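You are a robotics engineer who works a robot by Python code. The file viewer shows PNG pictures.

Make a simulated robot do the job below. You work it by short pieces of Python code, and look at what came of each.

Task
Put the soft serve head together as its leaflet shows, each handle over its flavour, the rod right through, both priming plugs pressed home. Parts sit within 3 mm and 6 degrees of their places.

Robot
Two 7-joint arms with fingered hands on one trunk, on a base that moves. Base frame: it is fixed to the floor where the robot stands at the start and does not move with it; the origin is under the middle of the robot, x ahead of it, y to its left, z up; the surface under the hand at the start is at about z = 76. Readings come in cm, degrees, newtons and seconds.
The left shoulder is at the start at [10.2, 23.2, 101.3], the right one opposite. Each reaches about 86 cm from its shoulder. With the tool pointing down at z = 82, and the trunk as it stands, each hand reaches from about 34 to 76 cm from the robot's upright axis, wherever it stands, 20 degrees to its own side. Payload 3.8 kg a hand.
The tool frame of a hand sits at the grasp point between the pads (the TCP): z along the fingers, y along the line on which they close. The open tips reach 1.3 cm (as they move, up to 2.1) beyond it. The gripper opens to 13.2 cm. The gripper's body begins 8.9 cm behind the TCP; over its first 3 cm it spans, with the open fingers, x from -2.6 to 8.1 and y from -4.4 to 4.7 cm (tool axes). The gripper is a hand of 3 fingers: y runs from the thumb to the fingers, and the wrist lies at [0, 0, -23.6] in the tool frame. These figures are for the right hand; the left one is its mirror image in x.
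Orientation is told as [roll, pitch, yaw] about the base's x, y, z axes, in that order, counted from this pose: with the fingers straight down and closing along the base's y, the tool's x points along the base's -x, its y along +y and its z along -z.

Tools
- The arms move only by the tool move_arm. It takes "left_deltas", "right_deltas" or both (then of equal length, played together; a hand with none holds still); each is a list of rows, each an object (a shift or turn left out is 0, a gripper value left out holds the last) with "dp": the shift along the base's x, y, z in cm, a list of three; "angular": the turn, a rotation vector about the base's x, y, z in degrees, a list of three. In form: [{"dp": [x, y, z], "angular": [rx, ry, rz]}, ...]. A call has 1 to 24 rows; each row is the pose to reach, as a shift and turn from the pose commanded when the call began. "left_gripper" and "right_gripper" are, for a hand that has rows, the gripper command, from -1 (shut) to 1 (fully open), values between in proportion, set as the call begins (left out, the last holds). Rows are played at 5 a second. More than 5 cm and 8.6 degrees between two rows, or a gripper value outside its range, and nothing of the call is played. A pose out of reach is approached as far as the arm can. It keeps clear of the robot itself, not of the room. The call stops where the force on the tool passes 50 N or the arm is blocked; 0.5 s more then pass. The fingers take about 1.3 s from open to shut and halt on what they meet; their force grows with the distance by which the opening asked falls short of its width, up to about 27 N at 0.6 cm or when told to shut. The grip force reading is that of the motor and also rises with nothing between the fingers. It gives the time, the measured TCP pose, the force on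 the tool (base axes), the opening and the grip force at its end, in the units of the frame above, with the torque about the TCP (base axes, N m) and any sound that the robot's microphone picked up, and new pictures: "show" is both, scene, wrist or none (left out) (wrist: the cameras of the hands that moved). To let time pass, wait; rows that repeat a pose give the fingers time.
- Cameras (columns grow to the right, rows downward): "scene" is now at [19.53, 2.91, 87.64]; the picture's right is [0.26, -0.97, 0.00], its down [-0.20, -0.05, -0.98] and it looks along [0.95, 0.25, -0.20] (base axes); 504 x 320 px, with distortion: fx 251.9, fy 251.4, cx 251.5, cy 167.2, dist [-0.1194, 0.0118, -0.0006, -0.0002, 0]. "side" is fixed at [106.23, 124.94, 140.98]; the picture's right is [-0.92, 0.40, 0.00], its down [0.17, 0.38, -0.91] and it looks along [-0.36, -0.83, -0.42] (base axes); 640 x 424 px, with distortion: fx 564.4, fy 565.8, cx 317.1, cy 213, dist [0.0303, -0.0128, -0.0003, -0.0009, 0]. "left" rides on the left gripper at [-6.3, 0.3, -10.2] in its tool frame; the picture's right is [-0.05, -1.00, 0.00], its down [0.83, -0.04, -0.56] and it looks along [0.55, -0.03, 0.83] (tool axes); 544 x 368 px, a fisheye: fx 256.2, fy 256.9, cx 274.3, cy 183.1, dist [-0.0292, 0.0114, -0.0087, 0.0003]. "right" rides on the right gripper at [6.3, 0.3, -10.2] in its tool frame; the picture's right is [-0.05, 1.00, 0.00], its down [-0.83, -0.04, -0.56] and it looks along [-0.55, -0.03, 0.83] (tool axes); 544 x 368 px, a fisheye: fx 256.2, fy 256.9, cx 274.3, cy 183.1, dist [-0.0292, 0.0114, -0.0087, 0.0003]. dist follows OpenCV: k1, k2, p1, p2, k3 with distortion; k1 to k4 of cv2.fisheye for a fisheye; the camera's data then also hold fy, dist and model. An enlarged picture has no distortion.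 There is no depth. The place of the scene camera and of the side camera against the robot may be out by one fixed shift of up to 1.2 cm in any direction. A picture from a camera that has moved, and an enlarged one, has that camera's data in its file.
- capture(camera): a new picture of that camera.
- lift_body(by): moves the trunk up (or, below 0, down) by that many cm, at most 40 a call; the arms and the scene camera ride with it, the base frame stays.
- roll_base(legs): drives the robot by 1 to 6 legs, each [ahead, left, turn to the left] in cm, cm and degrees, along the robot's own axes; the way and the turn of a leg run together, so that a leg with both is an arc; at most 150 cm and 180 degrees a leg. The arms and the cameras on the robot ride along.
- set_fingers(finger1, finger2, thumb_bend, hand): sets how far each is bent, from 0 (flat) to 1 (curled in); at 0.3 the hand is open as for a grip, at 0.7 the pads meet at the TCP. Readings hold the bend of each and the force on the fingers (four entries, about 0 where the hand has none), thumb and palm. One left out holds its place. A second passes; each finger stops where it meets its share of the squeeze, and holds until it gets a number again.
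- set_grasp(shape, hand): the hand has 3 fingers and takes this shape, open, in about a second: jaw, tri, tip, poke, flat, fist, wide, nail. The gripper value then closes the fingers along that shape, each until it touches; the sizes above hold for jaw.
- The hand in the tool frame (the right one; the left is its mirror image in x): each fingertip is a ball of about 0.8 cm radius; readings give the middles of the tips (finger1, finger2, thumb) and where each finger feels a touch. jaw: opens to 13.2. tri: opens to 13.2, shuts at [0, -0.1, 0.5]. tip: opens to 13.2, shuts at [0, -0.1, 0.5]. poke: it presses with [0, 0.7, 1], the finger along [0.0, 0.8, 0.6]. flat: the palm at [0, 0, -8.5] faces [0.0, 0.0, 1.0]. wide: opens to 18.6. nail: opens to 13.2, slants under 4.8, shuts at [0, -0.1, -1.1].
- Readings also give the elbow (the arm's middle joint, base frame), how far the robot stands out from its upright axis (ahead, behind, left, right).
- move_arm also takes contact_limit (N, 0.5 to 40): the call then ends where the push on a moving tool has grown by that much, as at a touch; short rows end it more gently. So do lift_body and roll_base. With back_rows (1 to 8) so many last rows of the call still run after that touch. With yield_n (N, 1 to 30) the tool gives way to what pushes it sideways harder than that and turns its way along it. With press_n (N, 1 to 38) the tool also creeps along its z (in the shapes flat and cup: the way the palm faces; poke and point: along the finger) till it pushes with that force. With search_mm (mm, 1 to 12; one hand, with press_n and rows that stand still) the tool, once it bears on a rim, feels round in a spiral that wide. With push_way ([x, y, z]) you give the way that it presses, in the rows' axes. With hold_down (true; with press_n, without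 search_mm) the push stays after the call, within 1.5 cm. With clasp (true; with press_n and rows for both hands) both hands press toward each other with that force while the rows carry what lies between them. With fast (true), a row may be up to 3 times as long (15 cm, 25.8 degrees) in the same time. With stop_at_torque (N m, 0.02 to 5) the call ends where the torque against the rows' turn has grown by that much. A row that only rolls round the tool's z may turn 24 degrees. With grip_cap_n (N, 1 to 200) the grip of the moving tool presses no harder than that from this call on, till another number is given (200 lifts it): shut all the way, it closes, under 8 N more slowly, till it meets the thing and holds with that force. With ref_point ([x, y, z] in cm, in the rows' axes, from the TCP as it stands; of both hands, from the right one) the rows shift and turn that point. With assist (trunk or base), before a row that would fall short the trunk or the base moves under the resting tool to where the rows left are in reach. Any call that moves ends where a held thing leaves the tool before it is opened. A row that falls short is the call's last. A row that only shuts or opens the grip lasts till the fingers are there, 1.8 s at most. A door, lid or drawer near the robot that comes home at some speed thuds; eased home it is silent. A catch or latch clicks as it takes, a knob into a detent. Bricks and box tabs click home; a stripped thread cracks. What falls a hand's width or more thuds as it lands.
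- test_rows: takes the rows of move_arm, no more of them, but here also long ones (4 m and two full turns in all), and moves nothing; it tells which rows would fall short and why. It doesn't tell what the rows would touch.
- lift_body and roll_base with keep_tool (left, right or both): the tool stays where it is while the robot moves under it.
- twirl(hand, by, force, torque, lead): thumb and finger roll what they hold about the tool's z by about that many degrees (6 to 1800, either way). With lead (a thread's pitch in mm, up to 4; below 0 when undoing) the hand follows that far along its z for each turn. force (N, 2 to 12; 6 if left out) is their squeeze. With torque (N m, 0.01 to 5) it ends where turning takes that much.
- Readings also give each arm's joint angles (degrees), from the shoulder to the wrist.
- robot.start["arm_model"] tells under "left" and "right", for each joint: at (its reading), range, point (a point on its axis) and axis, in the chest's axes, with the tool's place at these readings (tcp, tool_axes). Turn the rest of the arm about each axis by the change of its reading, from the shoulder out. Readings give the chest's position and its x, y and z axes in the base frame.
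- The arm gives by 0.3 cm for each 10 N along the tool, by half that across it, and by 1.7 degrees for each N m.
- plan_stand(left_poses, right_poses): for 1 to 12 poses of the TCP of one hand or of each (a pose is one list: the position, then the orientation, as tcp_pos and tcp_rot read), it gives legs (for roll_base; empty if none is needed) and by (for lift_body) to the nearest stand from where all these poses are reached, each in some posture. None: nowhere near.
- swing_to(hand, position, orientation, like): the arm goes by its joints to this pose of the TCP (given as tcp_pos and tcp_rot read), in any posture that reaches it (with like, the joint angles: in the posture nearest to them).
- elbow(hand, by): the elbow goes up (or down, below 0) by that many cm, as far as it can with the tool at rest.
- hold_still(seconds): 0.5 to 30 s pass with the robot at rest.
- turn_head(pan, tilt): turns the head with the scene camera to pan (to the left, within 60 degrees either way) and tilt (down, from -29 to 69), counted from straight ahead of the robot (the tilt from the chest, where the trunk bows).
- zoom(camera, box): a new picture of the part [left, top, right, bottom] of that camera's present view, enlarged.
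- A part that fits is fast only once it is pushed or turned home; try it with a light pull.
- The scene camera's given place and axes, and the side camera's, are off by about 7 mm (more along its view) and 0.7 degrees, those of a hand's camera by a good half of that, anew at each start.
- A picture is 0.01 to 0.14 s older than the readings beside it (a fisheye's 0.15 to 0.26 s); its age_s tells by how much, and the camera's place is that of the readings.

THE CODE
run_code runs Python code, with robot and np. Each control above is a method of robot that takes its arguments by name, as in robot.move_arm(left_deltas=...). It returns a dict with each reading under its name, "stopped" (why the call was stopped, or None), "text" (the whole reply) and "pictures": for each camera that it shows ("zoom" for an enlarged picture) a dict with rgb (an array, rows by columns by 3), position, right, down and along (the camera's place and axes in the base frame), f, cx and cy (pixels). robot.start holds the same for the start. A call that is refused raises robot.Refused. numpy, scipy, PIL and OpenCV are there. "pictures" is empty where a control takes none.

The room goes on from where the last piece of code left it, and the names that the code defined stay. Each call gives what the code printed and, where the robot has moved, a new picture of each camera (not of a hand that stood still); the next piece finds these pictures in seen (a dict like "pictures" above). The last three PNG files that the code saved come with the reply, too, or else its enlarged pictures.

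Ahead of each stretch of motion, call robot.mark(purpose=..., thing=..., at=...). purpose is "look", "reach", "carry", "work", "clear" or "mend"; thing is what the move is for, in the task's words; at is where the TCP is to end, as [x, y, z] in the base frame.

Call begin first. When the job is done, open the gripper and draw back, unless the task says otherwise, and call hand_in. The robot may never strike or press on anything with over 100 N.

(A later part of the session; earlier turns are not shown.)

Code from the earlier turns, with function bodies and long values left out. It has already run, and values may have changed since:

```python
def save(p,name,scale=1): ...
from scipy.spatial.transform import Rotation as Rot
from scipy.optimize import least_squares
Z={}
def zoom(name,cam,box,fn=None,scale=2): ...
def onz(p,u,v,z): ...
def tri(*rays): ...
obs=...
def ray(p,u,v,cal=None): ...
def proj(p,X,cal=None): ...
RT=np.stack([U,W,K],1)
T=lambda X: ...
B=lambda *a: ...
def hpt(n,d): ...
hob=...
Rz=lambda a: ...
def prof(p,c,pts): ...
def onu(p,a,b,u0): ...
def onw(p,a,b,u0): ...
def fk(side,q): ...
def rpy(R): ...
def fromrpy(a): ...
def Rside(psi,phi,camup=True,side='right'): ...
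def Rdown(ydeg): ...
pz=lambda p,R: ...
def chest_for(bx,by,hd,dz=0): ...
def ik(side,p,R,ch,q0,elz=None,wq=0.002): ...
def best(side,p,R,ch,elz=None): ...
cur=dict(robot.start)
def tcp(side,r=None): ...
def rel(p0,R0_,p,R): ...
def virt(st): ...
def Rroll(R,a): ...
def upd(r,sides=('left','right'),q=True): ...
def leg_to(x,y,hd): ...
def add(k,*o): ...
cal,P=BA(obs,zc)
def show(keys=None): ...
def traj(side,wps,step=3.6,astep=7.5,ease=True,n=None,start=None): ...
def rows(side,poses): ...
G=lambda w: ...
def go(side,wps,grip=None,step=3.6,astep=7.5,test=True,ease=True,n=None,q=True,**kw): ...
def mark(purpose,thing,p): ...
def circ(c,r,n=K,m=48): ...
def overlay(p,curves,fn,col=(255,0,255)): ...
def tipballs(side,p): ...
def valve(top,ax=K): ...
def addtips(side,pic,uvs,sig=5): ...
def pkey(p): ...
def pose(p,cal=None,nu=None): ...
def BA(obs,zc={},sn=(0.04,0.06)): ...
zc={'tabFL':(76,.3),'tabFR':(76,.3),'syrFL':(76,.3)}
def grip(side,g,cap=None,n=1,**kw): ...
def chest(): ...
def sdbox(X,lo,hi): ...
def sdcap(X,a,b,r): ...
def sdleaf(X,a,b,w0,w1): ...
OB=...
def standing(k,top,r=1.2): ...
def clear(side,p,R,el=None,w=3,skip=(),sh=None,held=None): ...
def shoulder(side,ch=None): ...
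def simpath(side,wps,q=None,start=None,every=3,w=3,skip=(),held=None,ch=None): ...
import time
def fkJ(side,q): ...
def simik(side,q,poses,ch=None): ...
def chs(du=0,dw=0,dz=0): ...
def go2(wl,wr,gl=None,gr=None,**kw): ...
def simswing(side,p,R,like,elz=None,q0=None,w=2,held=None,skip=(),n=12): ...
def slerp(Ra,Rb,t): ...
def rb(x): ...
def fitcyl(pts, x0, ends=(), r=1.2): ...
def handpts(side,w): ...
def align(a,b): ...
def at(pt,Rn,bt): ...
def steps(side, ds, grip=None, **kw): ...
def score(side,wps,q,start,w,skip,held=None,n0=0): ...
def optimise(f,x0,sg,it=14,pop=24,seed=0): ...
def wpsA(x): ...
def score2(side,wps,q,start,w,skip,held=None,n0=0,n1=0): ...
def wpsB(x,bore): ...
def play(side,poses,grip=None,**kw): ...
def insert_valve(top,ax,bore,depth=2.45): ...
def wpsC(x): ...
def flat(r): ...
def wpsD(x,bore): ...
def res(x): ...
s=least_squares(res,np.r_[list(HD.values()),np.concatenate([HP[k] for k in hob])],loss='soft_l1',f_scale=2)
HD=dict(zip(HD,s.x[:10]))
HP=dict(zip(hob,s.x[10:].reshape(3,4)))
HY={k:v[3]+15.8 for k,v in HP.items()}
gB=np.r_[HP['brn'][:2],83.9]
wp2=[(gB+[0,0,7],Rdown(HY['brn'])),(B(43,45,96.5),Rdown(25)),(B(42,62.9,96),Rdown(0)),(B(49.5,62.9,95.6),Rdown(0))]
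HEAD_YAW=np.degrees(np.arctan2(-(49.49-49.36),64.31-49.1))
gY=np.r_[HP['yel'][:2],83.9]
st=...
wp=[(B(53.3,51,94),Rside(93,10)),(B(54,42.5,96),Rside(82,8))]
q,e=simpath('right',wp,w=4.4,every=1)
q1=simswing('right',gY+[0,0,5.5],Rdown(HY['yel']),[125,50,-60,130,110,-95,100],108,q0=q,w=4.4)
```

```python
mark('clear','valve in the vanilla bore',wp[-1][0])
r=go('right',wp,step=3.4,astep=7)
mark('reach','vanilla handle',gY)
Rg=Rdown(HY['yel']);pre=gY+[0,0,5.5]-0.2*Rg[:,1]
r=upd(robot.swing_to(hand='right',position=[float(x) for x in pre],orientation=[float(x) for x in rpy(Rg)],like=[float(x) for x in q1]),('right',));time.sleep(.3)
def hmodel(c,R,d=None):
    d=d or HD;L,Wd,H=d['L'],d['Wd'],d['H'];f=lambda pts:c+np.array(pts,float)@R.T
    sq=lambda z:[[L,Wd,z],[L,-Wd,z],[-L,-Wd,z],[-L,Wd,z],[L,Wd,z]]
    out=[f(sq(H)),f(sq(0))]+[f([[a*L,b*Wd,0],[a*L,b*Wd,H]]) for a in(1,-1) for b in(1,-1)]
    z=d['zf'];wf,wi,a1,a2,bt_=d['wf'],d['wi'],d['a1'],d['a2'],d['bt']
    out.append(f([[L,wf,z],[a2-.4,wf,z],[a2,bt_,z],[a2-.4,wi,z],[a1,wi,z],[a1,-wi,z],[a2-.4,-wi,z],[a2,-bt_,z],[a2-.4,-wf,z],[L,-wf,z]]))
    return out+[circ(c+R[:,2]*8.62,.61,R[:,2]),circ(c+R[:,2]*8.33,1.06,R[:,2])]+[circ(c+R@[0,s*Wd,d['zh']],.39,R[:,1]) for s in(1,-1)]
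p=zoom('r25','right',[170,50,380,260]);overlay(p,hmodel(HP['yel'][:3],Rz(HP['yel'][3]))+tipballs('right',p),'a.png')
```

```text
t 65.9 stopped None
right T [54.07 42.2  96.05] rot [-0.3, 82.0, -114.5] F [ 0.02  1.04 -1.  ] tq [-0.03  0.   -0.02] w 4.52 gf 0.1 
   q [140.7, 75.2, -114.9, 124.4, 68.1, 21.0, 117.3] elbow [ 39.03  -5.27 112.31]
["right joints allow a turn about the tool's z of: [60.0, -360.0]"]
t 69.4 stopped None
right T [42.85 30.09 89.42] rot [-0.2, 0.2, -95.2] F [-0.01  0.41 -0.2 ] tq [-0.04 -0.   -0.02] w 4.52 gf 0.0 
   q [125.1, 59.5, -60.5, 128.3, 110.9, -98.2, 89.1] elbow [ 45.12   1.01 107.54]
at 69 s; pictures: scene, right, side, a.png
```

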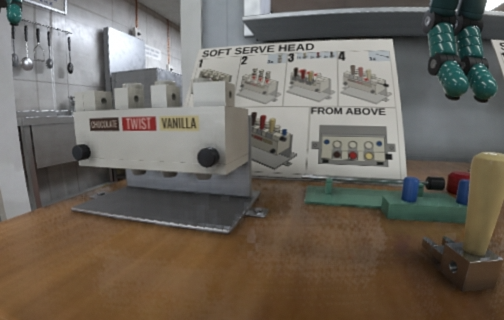

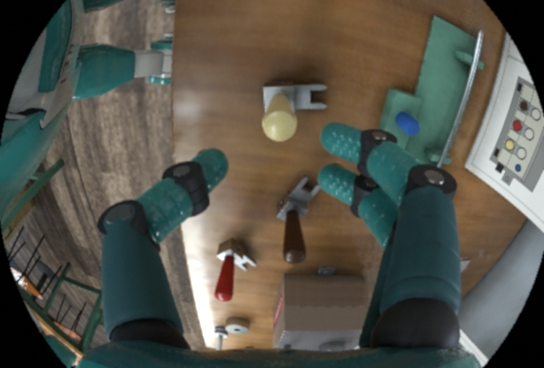

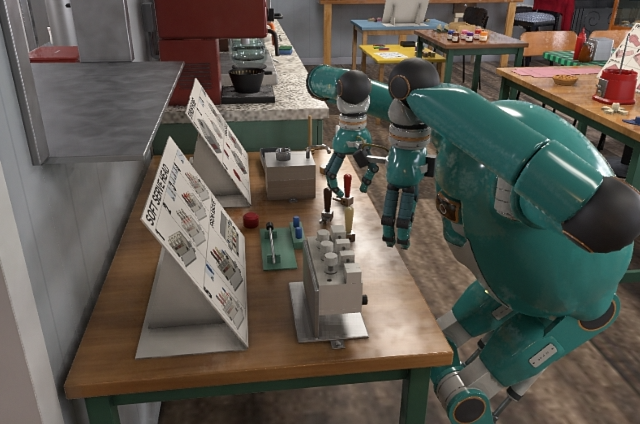

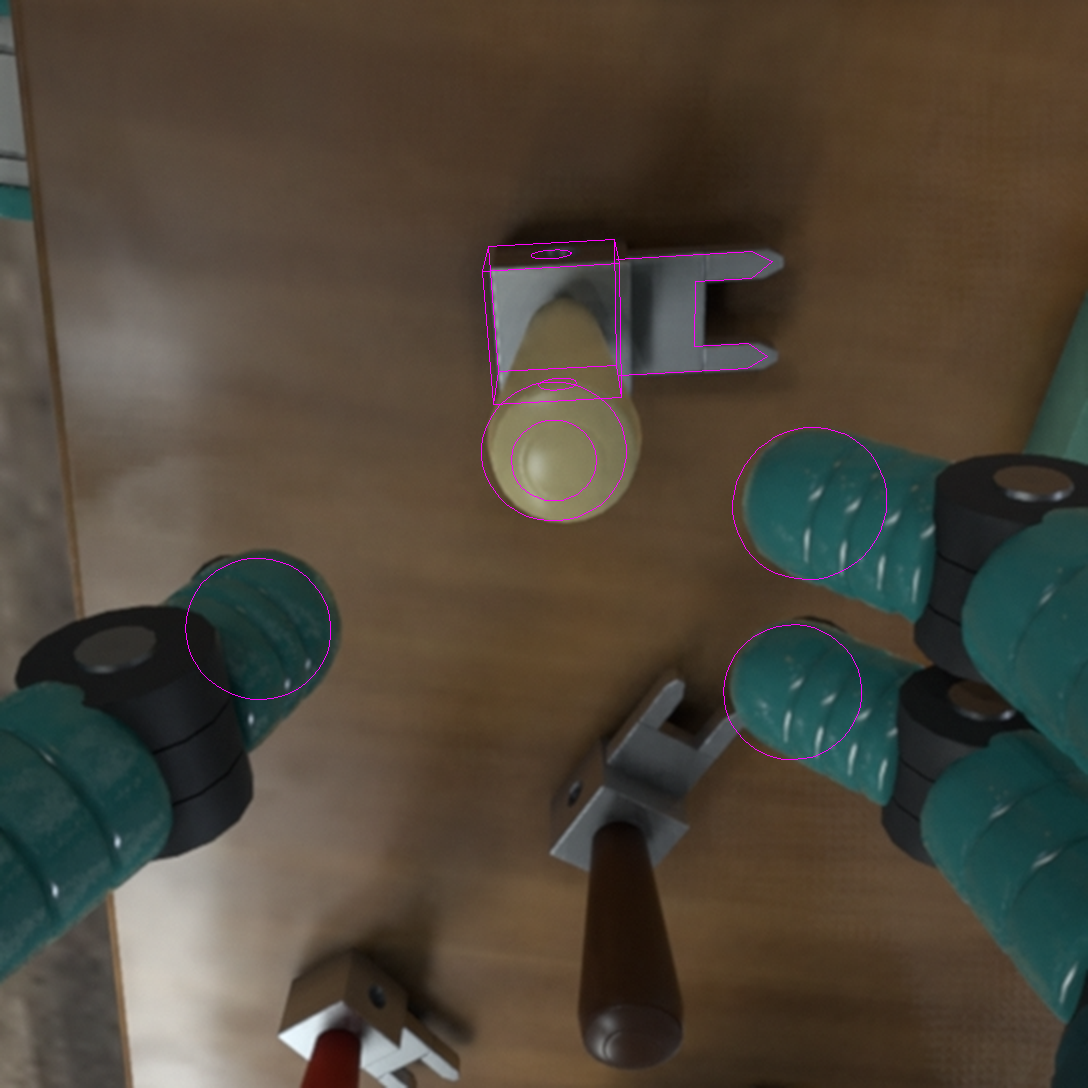

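```python
gY=np.r_[HP['yel'][:2],83.55]-0.17*Rg[:,1]
mark('reach','vanilla handle',gY)
r=go('right',[(gY,Rg)],step=2);time.sleep(.3)
p=zoom('r26','right',[190,80,370,260]);overlay(p,hmodel(HP['yel'][:3],Rz(HP['yel'][3]))+tipballs('right',p),'a.png')
p=zoom('sd26','side',[320,185,380,245]);overlay(p,hmodel(HP['yel'][:3],Rz(HP['yel'][3]))+tipballs('right',p),'b.png')
```

```text
t 70.7 stopped None
right T [42.8  30.5  83.51] rot [0.3, -0.3, -95.2] F [ 0.17  0.15 -0.3 ] tq [-0.02 -0.01  0.02] w 4.52 gf 0.0 
   q [118.9, 58.1, -65.0, 132.2, 101.4, -94.5, 91.0] elbow [ 45.75   0.97 104.29]
["right joints allow a turn about the tool's z of: [80.0, -260.0]"]
at 71 s; pictures: scene, right, side, a.png, b.png
```

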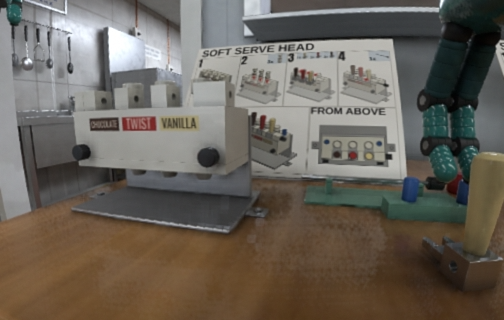

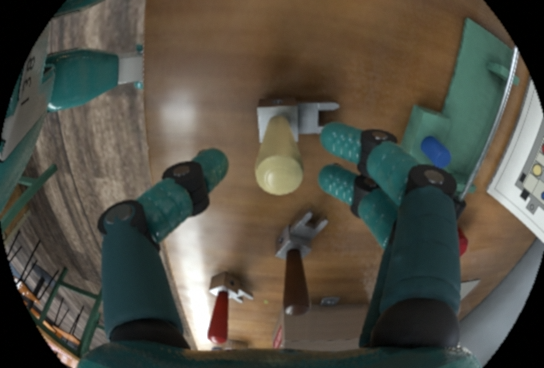

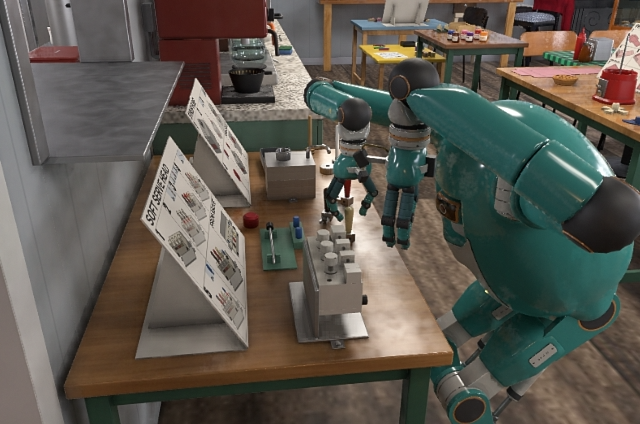

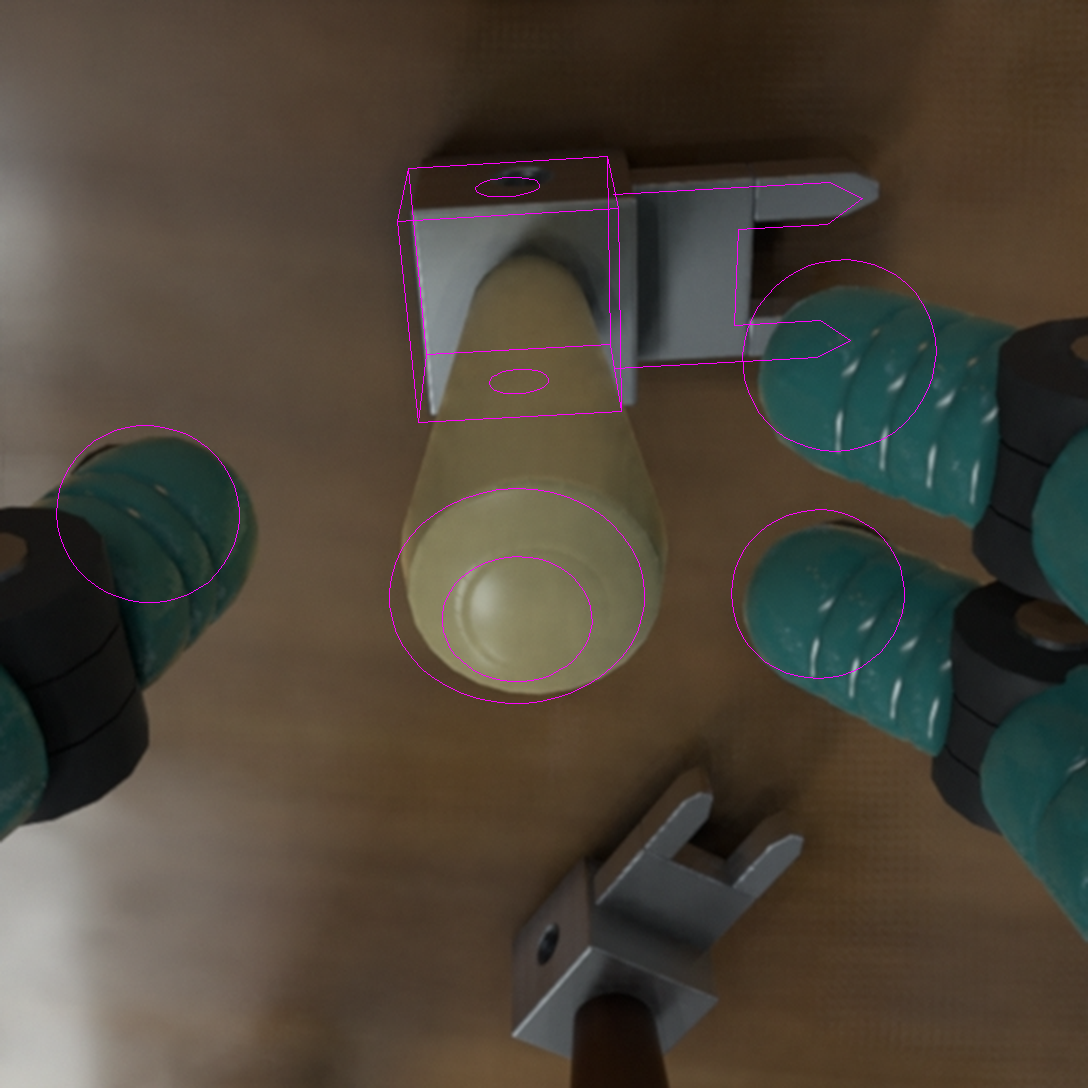

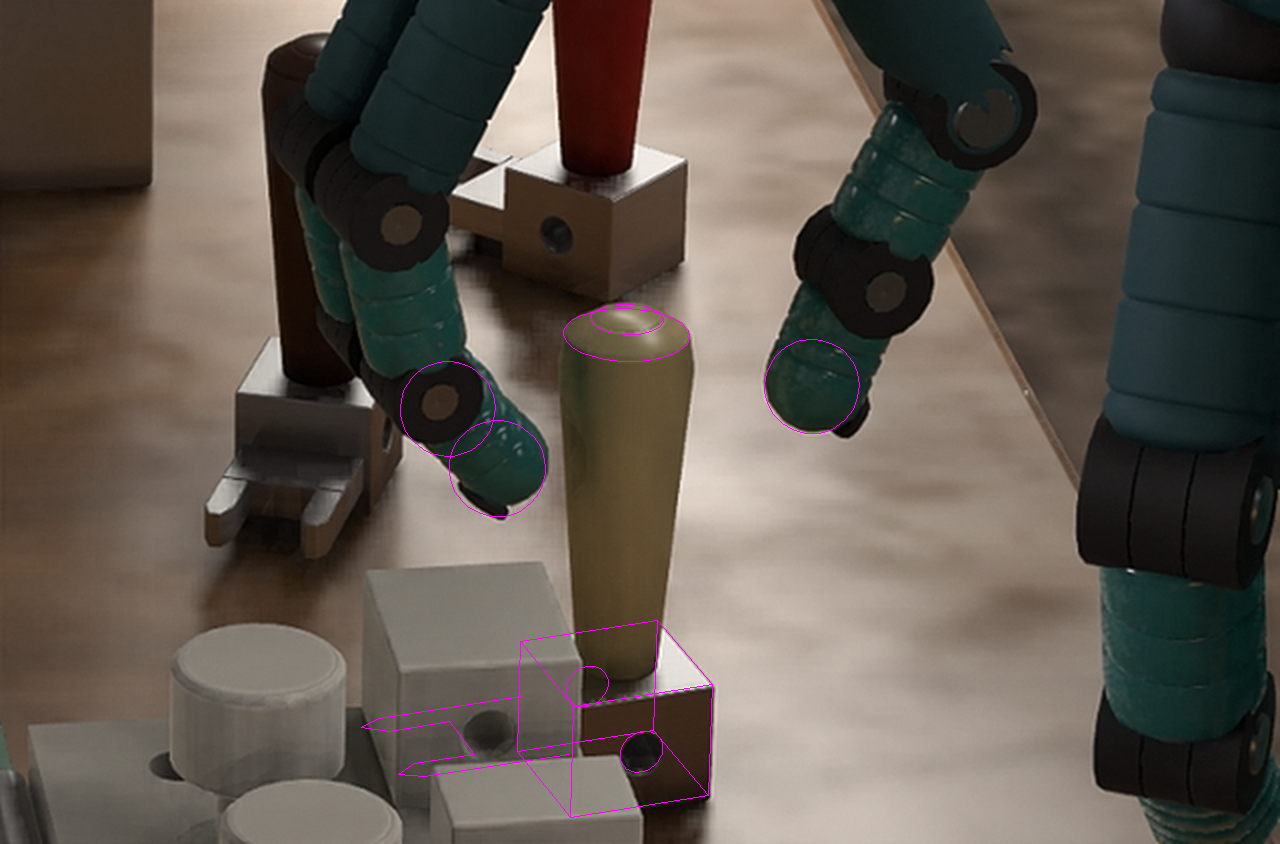

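```python
add('y_rtl',('r25',492,270),('r26',413,211));add('y_ftl',('r25',630,262),('r26',636,199),('l_yel',387,537));add('y_rtr',('r26',433,413));add('y_ftr',('r26',636,403),('l_yel',629,574),('sc_yelb',662,176),('l3b',539,823))
add('b_rtl',('r25',551,853),('r26',512,1035));add('b_ftl',('r25',604,784),('r26',591,947));add('b_ftr',('r25',688,827),('r26',717,998));add('yel',('r25',565,461),('r26',535,610))
grip('right',G(0.85));time.sleep(.3)
p=zoom('r27','right',[190,80,370,260]);overlay(p,[],'a.png')
p=zoom('sd27','side',[320,185,380,245]);overlay(p,hmodel(HP['yel'][:3],Rz(HP['yel'][3])),'b.png')
```

```text
t 72.0 stopped None
right T [42.82 30.49 83.5 ] rot [0.3, -0.3, -95.3] F [-0.26 -0.18  1.1 ] tq [0.01 0.01 0.  ] w 1.73 gf 20.1 
   q [118.9, 58.1, -65.0, 132.2, 101.4, -94.5, 91.0] elbow [ 45.75   0.97 104.29]
[[1.2, 1.4, 0.34], [-1.22, 1.43, 0.33], [-0.02, -1.42, 0.31]] [6.8, 8.7, 0.0, 0.0, 14.1, 0.0]
["right joints allow a turn about the tool's z of: [80.0, -260.0]"]
at 72 s; pictures: scene, right, side, a.png, b.png
```

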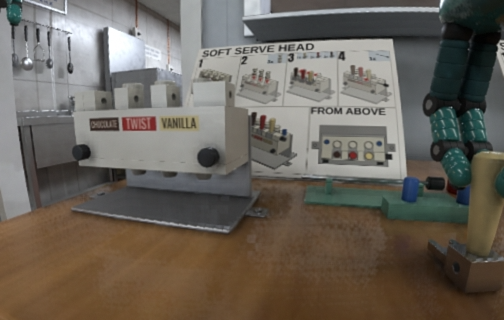

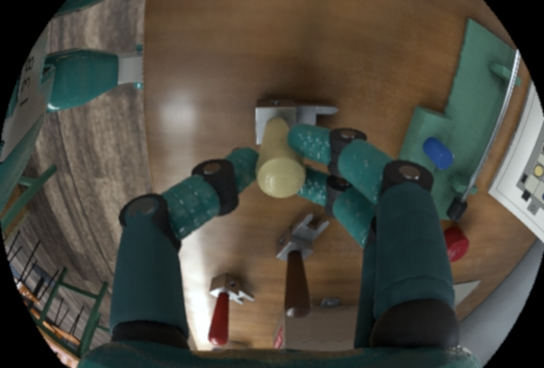

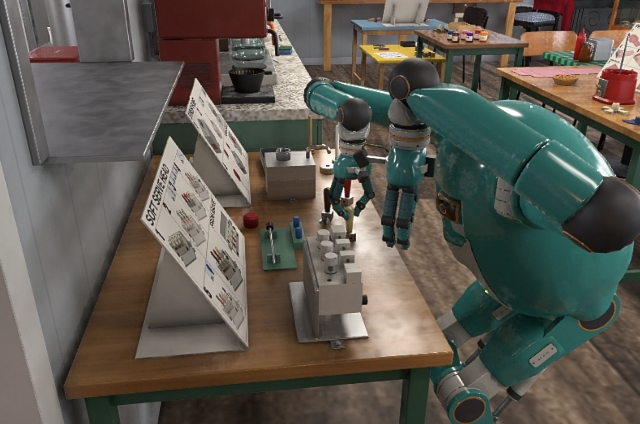

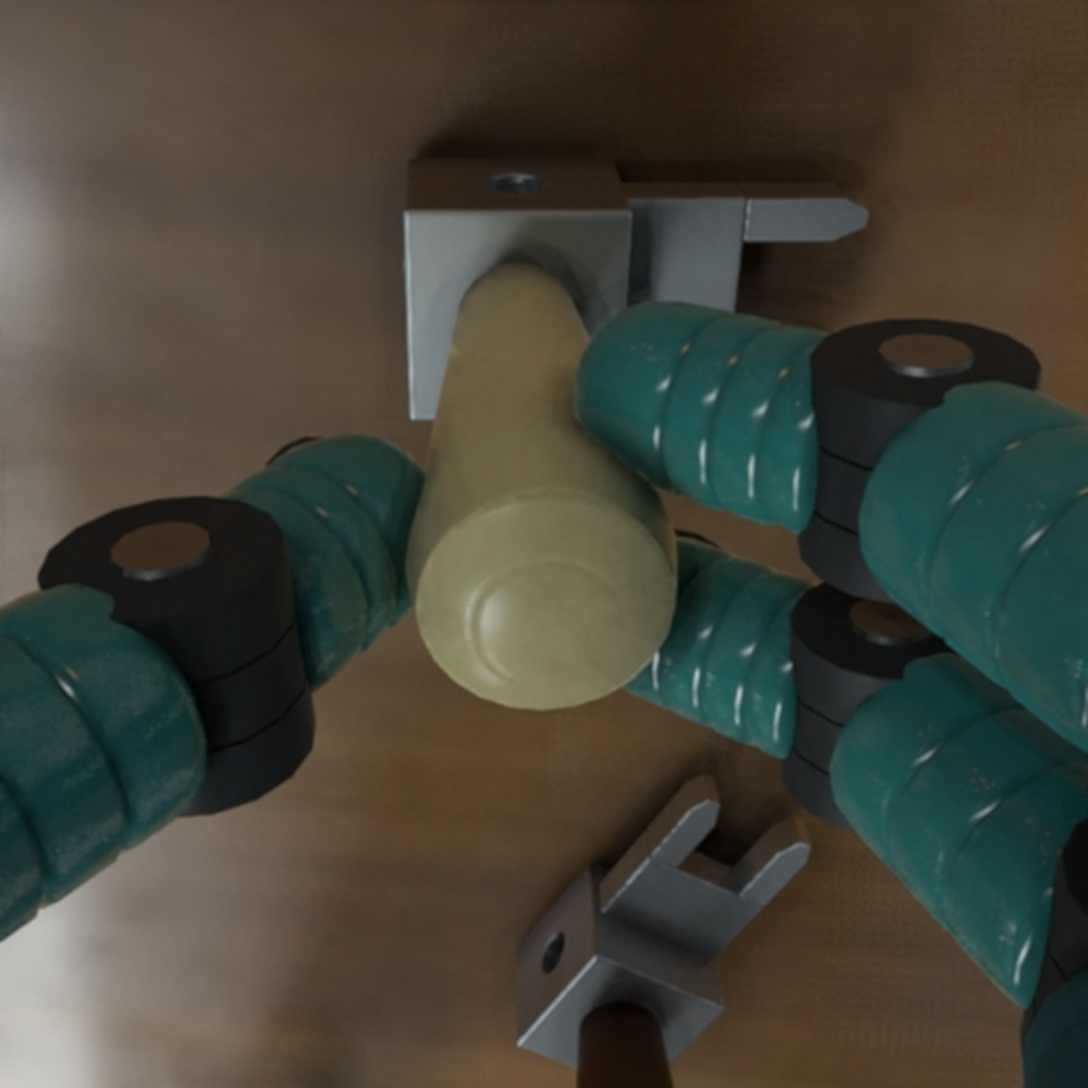

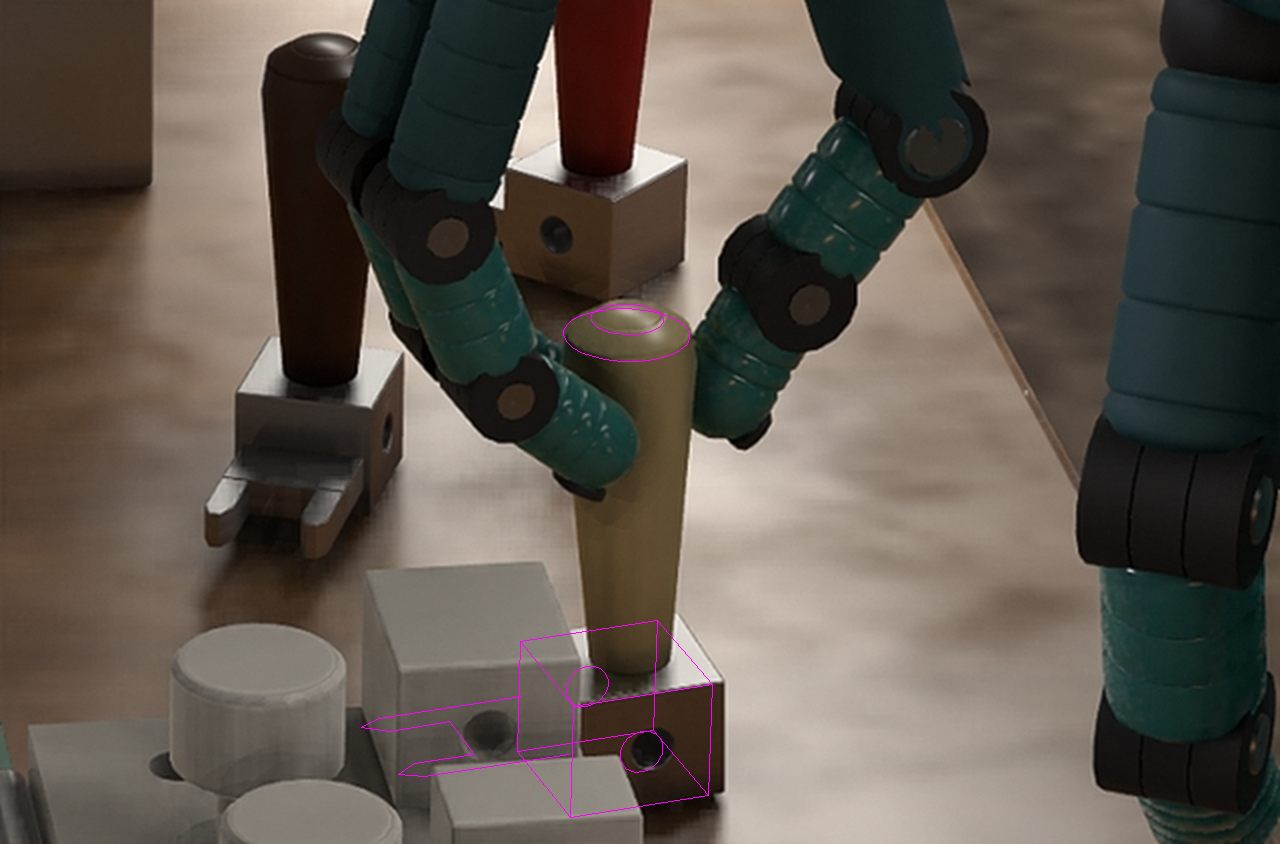

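```python
mark('carry','vanilla handle',B(49.2,53.7,95.1))
r=steps('right',[(0,0,.6),(0,.1,1.7),(0,.4,3.0),(0,.7,4.0)]);time.sleep(.3)
p=zoom('r28','right',[190,80,370,260]);overlay(p,[],'a.png')
p=zoom('sd28','side',[320,175,380,235]);overlay(p,[],'b.png')
p=zoom('sc28','scene',[400,70,504,250]);overlay(p,[],'c.png')
```

```text
t 73.3 stopped None
right T [42.62 31.16 87.7 ] rot [0.3, -0.3, -95.2] F [-0.33 -0.3  -1.  ] tq [-0.05 -0.   -0.01] w 1.69 gf 27.2 
   q [123.6, 57.1, -61.8, 129.0, 107.5, -97.5, 91.1] elbow [ 46.     2.04 106.49]
[[1.2, 1.4, 0.34], [-1.27, 1.39, 0.59], [0.02, -1.42, 0.22]] [10.4, 12.5, 0.1, 0.0, 21.0, 0.1]
[]
at 73 s; pictures: scene, right, side, a.png, b.png, c.png
```

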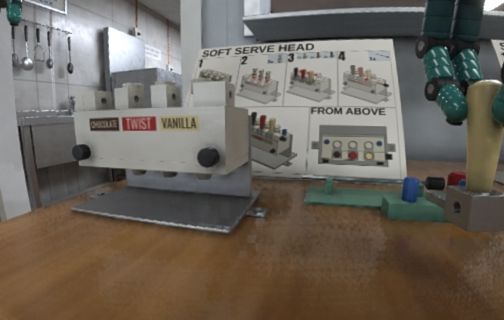

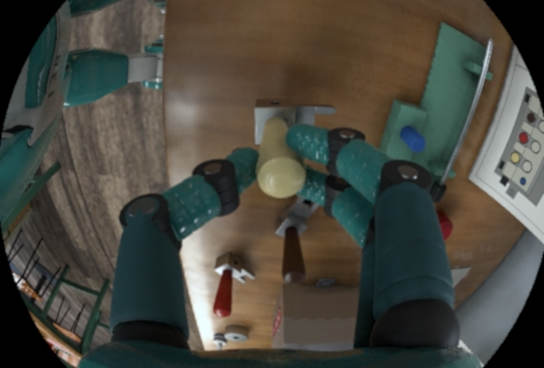

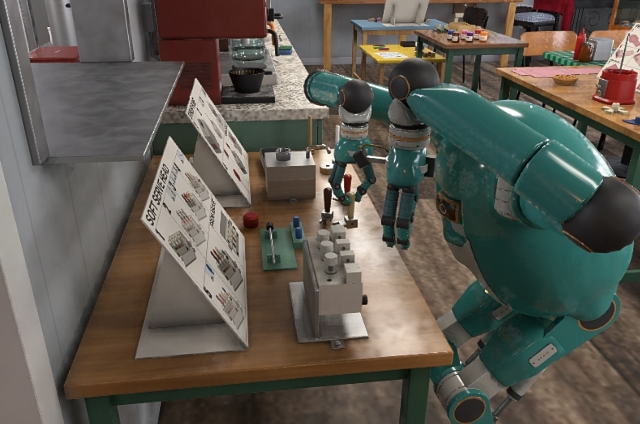

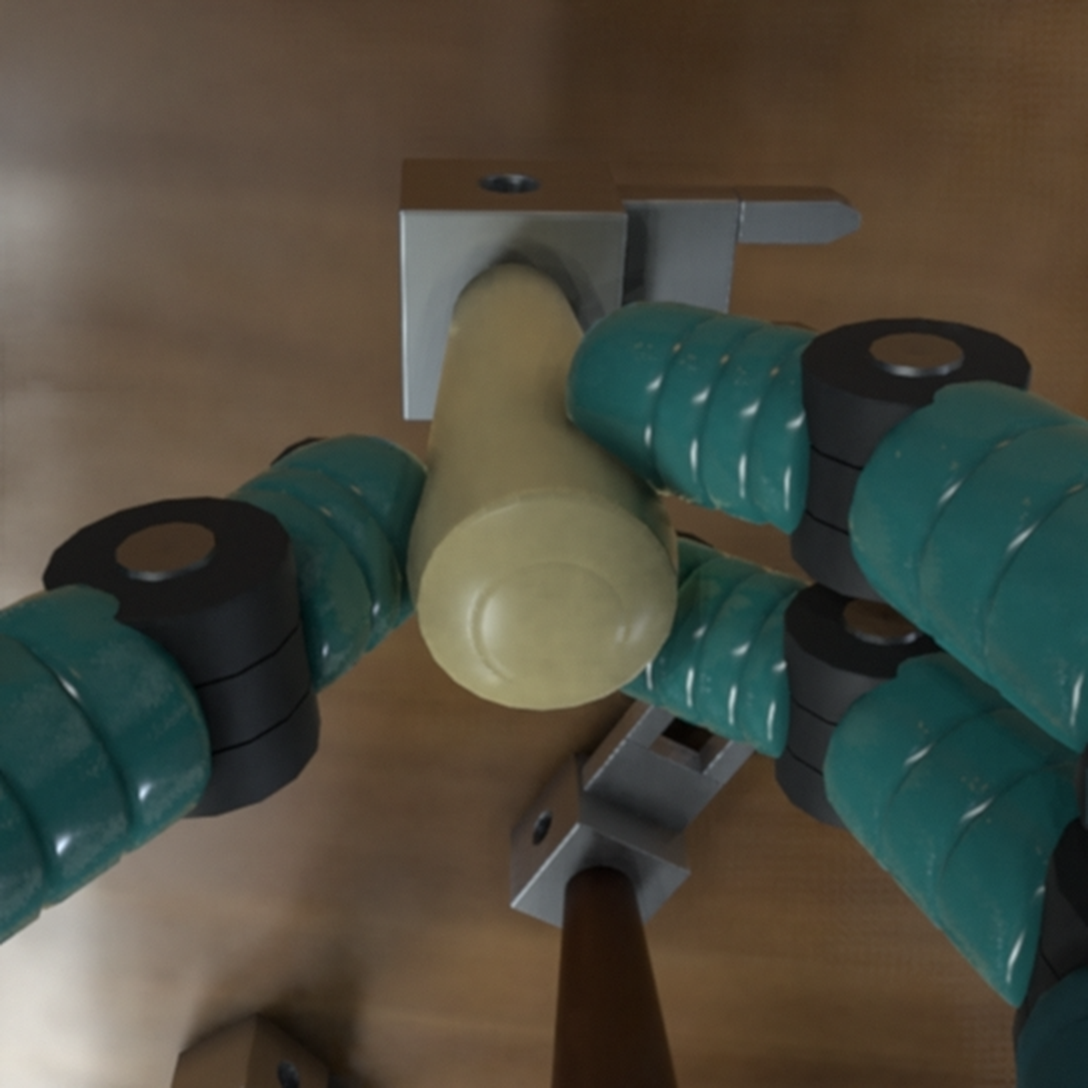

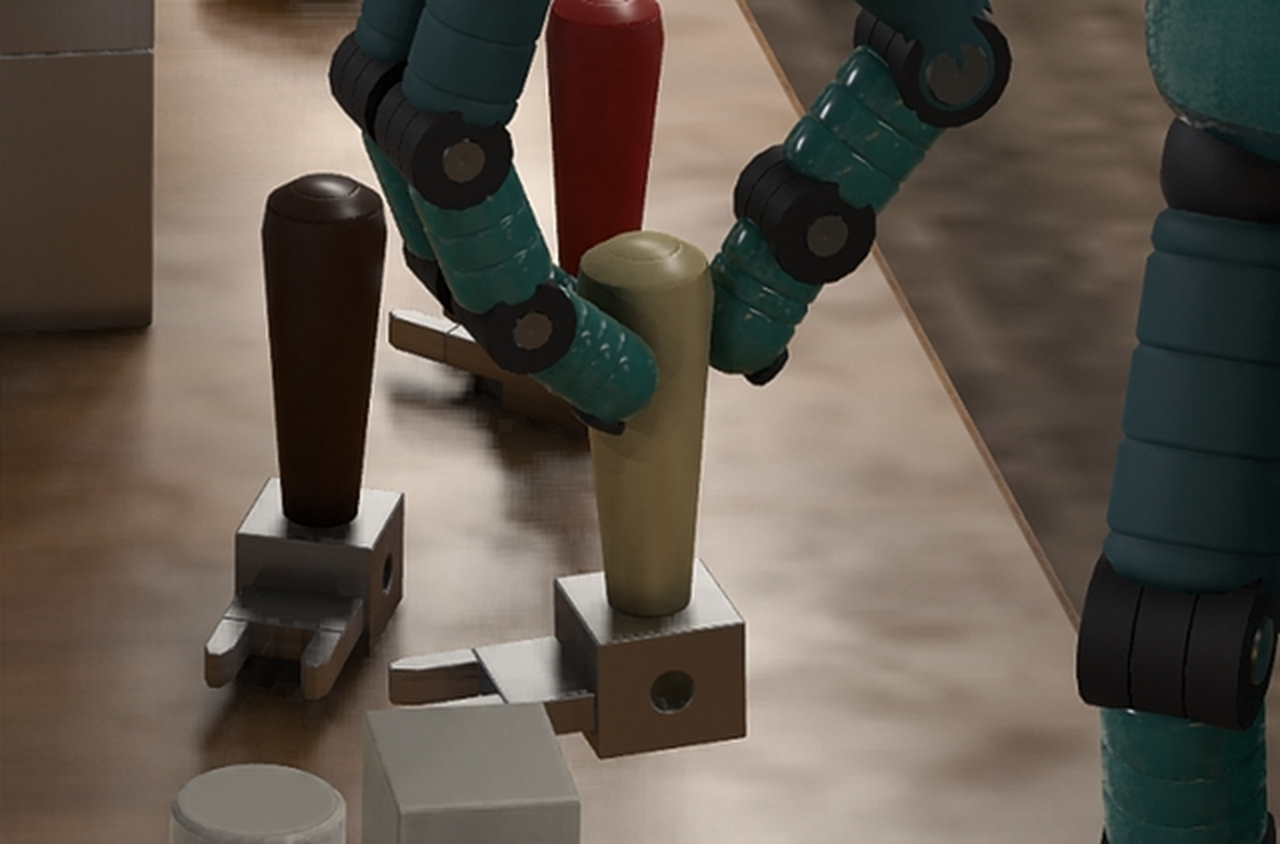

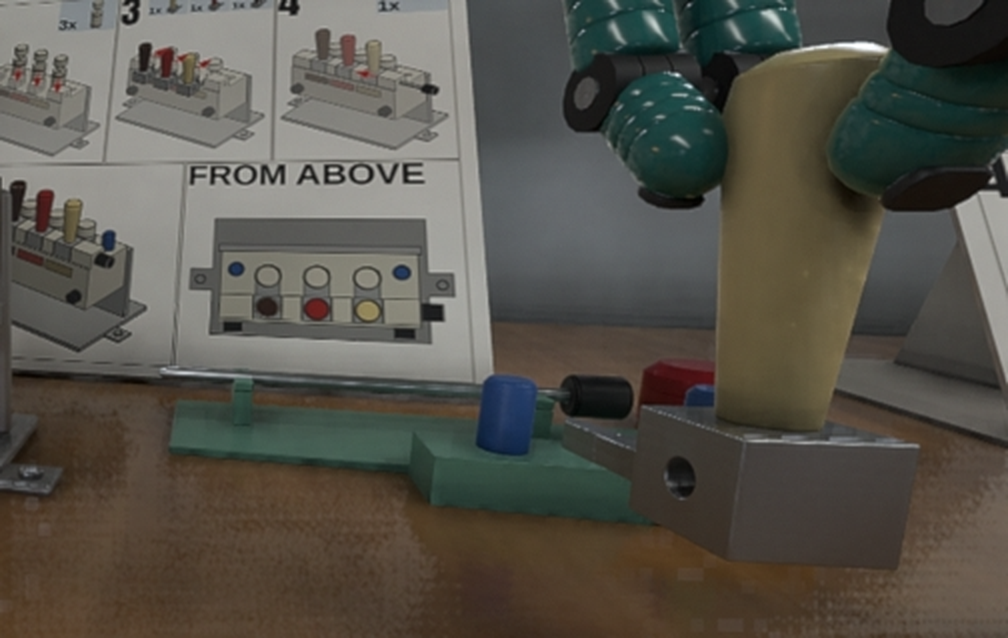

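```python
BA(obs,zc);show(['hC','hT','hV','pR','pL','rodhole','rh4','y_rtl','y_ftl','y_rtr','y_ftr'])
def hpt2(n):
    if n=='top': return np.array([0,0,8.62])
    return hpt(n,HD)
def fith(ob,c0,yaw0,extra=None):
    def geo(x): return x[:3],Rot.from_rotvec(np.radians(x[3:6])).as_matrix()@Rz(yaw0)
    cams=sorted({o[0] for o in ob})
    def res(x):
        c,Rh=geo(x);out=[]
        for n,pt,u,v in ob:
            o,d=ray(Z[n],u,v);X=c+Rh@hpt2(pt)+x[6+3*cams.index(n):9+3*cams.index(n)];e=X-o-d*((X-o)@d);out+=list(e/0.02)
        return np.r_[out,x[6:]/0.05]
    s=least_squares(res,np.r_[c0,0,0,0,np.zeros(3*len(cams))],loss='soft_l1');c,Rh=geo(s.x)
    print('res',np.round(np.linalg.norm(s.fun[:3*len(ob)].reshape(-1,3),axis=1)*0.2,1),'mm; cam shifts',dict(zip(cams,(s.x[6:].reshape(-1,3)@RT).round(2).tolist())))
    print('handle at',T(c),'rot(u,w,z)',Rot.from_matrix(RT.T@Rh).as_rotvec(degrees=True));return c,Rh
ob=[('r28','rtl',400,210),('r28','ftl',627,212),('r28','rtr',405,419),('r28','rbl',404,159),('r28','holel',509,183),('r28','rootl',740,202),('r28','tipl',859,219),('r28','top',551,623),
('sd28','ftr',555,579),('sd28','rtr',700,561),('sd28','rtl',745,622),('sd28','ftl',598,645),('sd28','fbl',600,758),('sd28','rbl',746,736),('sd28','holel',672,692),('sd28','rootr',473,650),('sd28','top',645,248),
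('sc28','rtl',746,441),('sc28','rtr',919,446),('sc28','ftl',641,406),('sc28','rbl',729,558),('sc28','rbr',897,569),('sc28','holel',680,478)]
a,R=tcp('right');c,Rh=fith(ob,a-[0,0,7.4],-8)
ct,Rht=R.T@(c-a),R.T@Rh;print(ct)
```

```text
{'scene': array([0.28, 0.92, 0.45, 0.52, 0.34, 0.18]), 'side': array([ 0.45,  0.5 , -0.07, -0.51,  0.38, -0.13]), 'left': array([ 0.05, -0.43,  0.1 ,  0.14,  0.11,  0.  ]), 'right': array([ 0.15,  0.31, -0.13, -0.19, -0.63, -0.1 ])} rms 0.53
hC [52.91 62.82 87.63] [2.9, 2.5, 0.4, 1.3, 2.2]
hT [52.87 58.25 87.66] [0.6, 1.8, 0.4, 1.4]
hV [52.83 53.62 87.64] [2.7, 1.4, 0.5, 0.7, 1.0]
pR [53.47 50.55 87.65] [1.1, 0.5, 0.3, 0.9, 0.5]
pL [53.59 65.93 87.64] [1.5, 0.4, 0.3, 0.1, 0.3, 0.5]
rodhole [49.37 49.1  88.76] [1.4, 0.9, 0.4, 2.9, 0.2, 0.7, 0.7, 1.1, 0.5]
rh4 [49.47 64.29 88.76] [1.0, 0.6, 1.0, 0.2, 0.1, 0.3, 0.4, 0.6]
y_rtl [41.59 31.37 78.26] [2.1, 4.6, 2.1, 0.6, 0.5, 0.9]
y_ftl [44.1  31.84 78.31] [0.6, 0.7, 3.0]
y_rtr [42.07 28.86 78.24] [2.9, 3.3, 0.5]
y_ftr [44.56 29.33 78.27] [0.5, 1.5, 1.2, 1.7]
res [0.2 0.2 0.2 0.  0.2 0.2 0.  0.2 0.1 0.5 0.1 0.2 0.2 0.  0.2 0.2 0.2 0.2 0.1 0.1 0.5 0.1 0.2] mm; cam shifts {'r28': [-0.03, 0.03, 0.06], 'sc28': [-0.01, -0.03, -0.02], 'sd28': [0.04, 0.01, -0.02]}
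handle at [42.61 31.11 80.37] rot(u,w,z) [-0.37  2.7   6.06]
[-0.01 -0.05  7.33]
at 73 s; pictures: none, as the robot has not moved
```

```python
ZH=87.65;HYAW=-0.43;RH=RT@Rz(HYAW)
rodax=lambda w:49.37+(w-49.1)*0.0072
SL={'V':53.66,'T':58.27,'C':62.87}
def slot(k,du=0,dz=0): return B(rodax(SL[k]),SL[k],ZH+dz)+du*RH[:,0]
def hand_for(c,Rh_,ct,Rht): R=Rh_@Rht.T;return c-R@ct,R
pe,Re=hand_for(slot('V',-6.0,0.2),RH,ct,Rht)
wp=[(B(42.3,38,93.3),slerp(R,Re,.5)),(pe+B(-.7,-3,.5),Re),(pe,Re)]
heldH=np.array([np.r_[ct+Rht@[x,y,z],r] for x,y,z,r in[(0,0,7.5,1.1),(0,0,4,1)]+[(x,y,z,.5) for x in(-.8,.8) for y in(-.8,.8) for z in(.5,1.6)]+[(x,y,.8,.35) for x in(2,3,3.95) for y in(-.85,.85)]])
OB.pop('yel');simpath('right',wp,w=1.5,held=heldH)
mark('carry','vanilla handle',hand_for(slot('V'),RH,ct,Rht)[0])
r=go('right',wp,step=2.8);time.sleep(.3)
def hshots(tag,k):
    zoom('r'+tag,'right',[210,70,400,230],'a.png');u=int(np.mean([proj_raw('scene',slot(k,-4,2))[0]]))
    zoom('sc'+tag,'scene',[max(0,u-75),40,u+75,135],'b.png');zoom('sd'+tag,'side',[315,205,385,280],'c.png')
def proj_raw(cam,X):
    p=robot.capture(camera=cam)['pictures'][cam];Y=X-p['position'];x,y=Y@p['right']/(Y@p['along']),Y@p['down']/(Y@p['along']);k=1+p['dist'][0]*(x*x+y*y)+p['dist'][1]*(x*x+y*y)**2
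    return p['f']*x*k+p['cx'],p['f']*y*k+p['cy']
hshots('29','V');print(cur['right_fingertips'],cur['right_finger forces'])
```

```text
0 [43. 32. 89.] [126.  55. -61. 127. 109. -98.  93.] 0.0 el [ 46.   3. 108.] [('table', 5.6), ('plugs', 6.8)]
3 [42. 40. 94.] [ 136.   41.  -62.  114.  112. -100.  100.] 0.0 el [ 47.  12. 111.] [('body', 7.5), ('lug1', 7.6)]
6 [42. 50. 96.] [ 143.   25.  -65.   96.  109. -100.  101.] 0.0 el [ 46.  21. 113.] [('lug1', 1.1), ('body', 1.5)]
8 [43. 54. 95.] [ 144.   19.  -67.   87.  107. -100.   98.] 0.0 el [ 45.  25. 113.] [('lug1', 0.5), ('lug2', 0.6)]
t 76.0 stopped None
right T [43.09 53.8  94.98] rot [2.8, -0.1, -101.9] F [ 0.19 -0.67 -0.6 ] tq [ 0.01 -0.01 -0.02] w 1.66 gf 26.6 
   q [143.8, 19.3, -66.6, 87.1, 106.9, -99.8, 98.1] elbow [ 45.37  24.51 112.99]
["right joints allow a turn about the tool's z of: [90.0, -270.0]"]
[[1.19, 1.29, 0.39], [-1.27, 1.39, 0.59], [-0.05, -1.38, 0.28]] [11.5, 12.7, 0.0, 0.1, 21.3, 0.0]
at 76 s; pictures: scene, right, side, a.png, b.png, c.png
```

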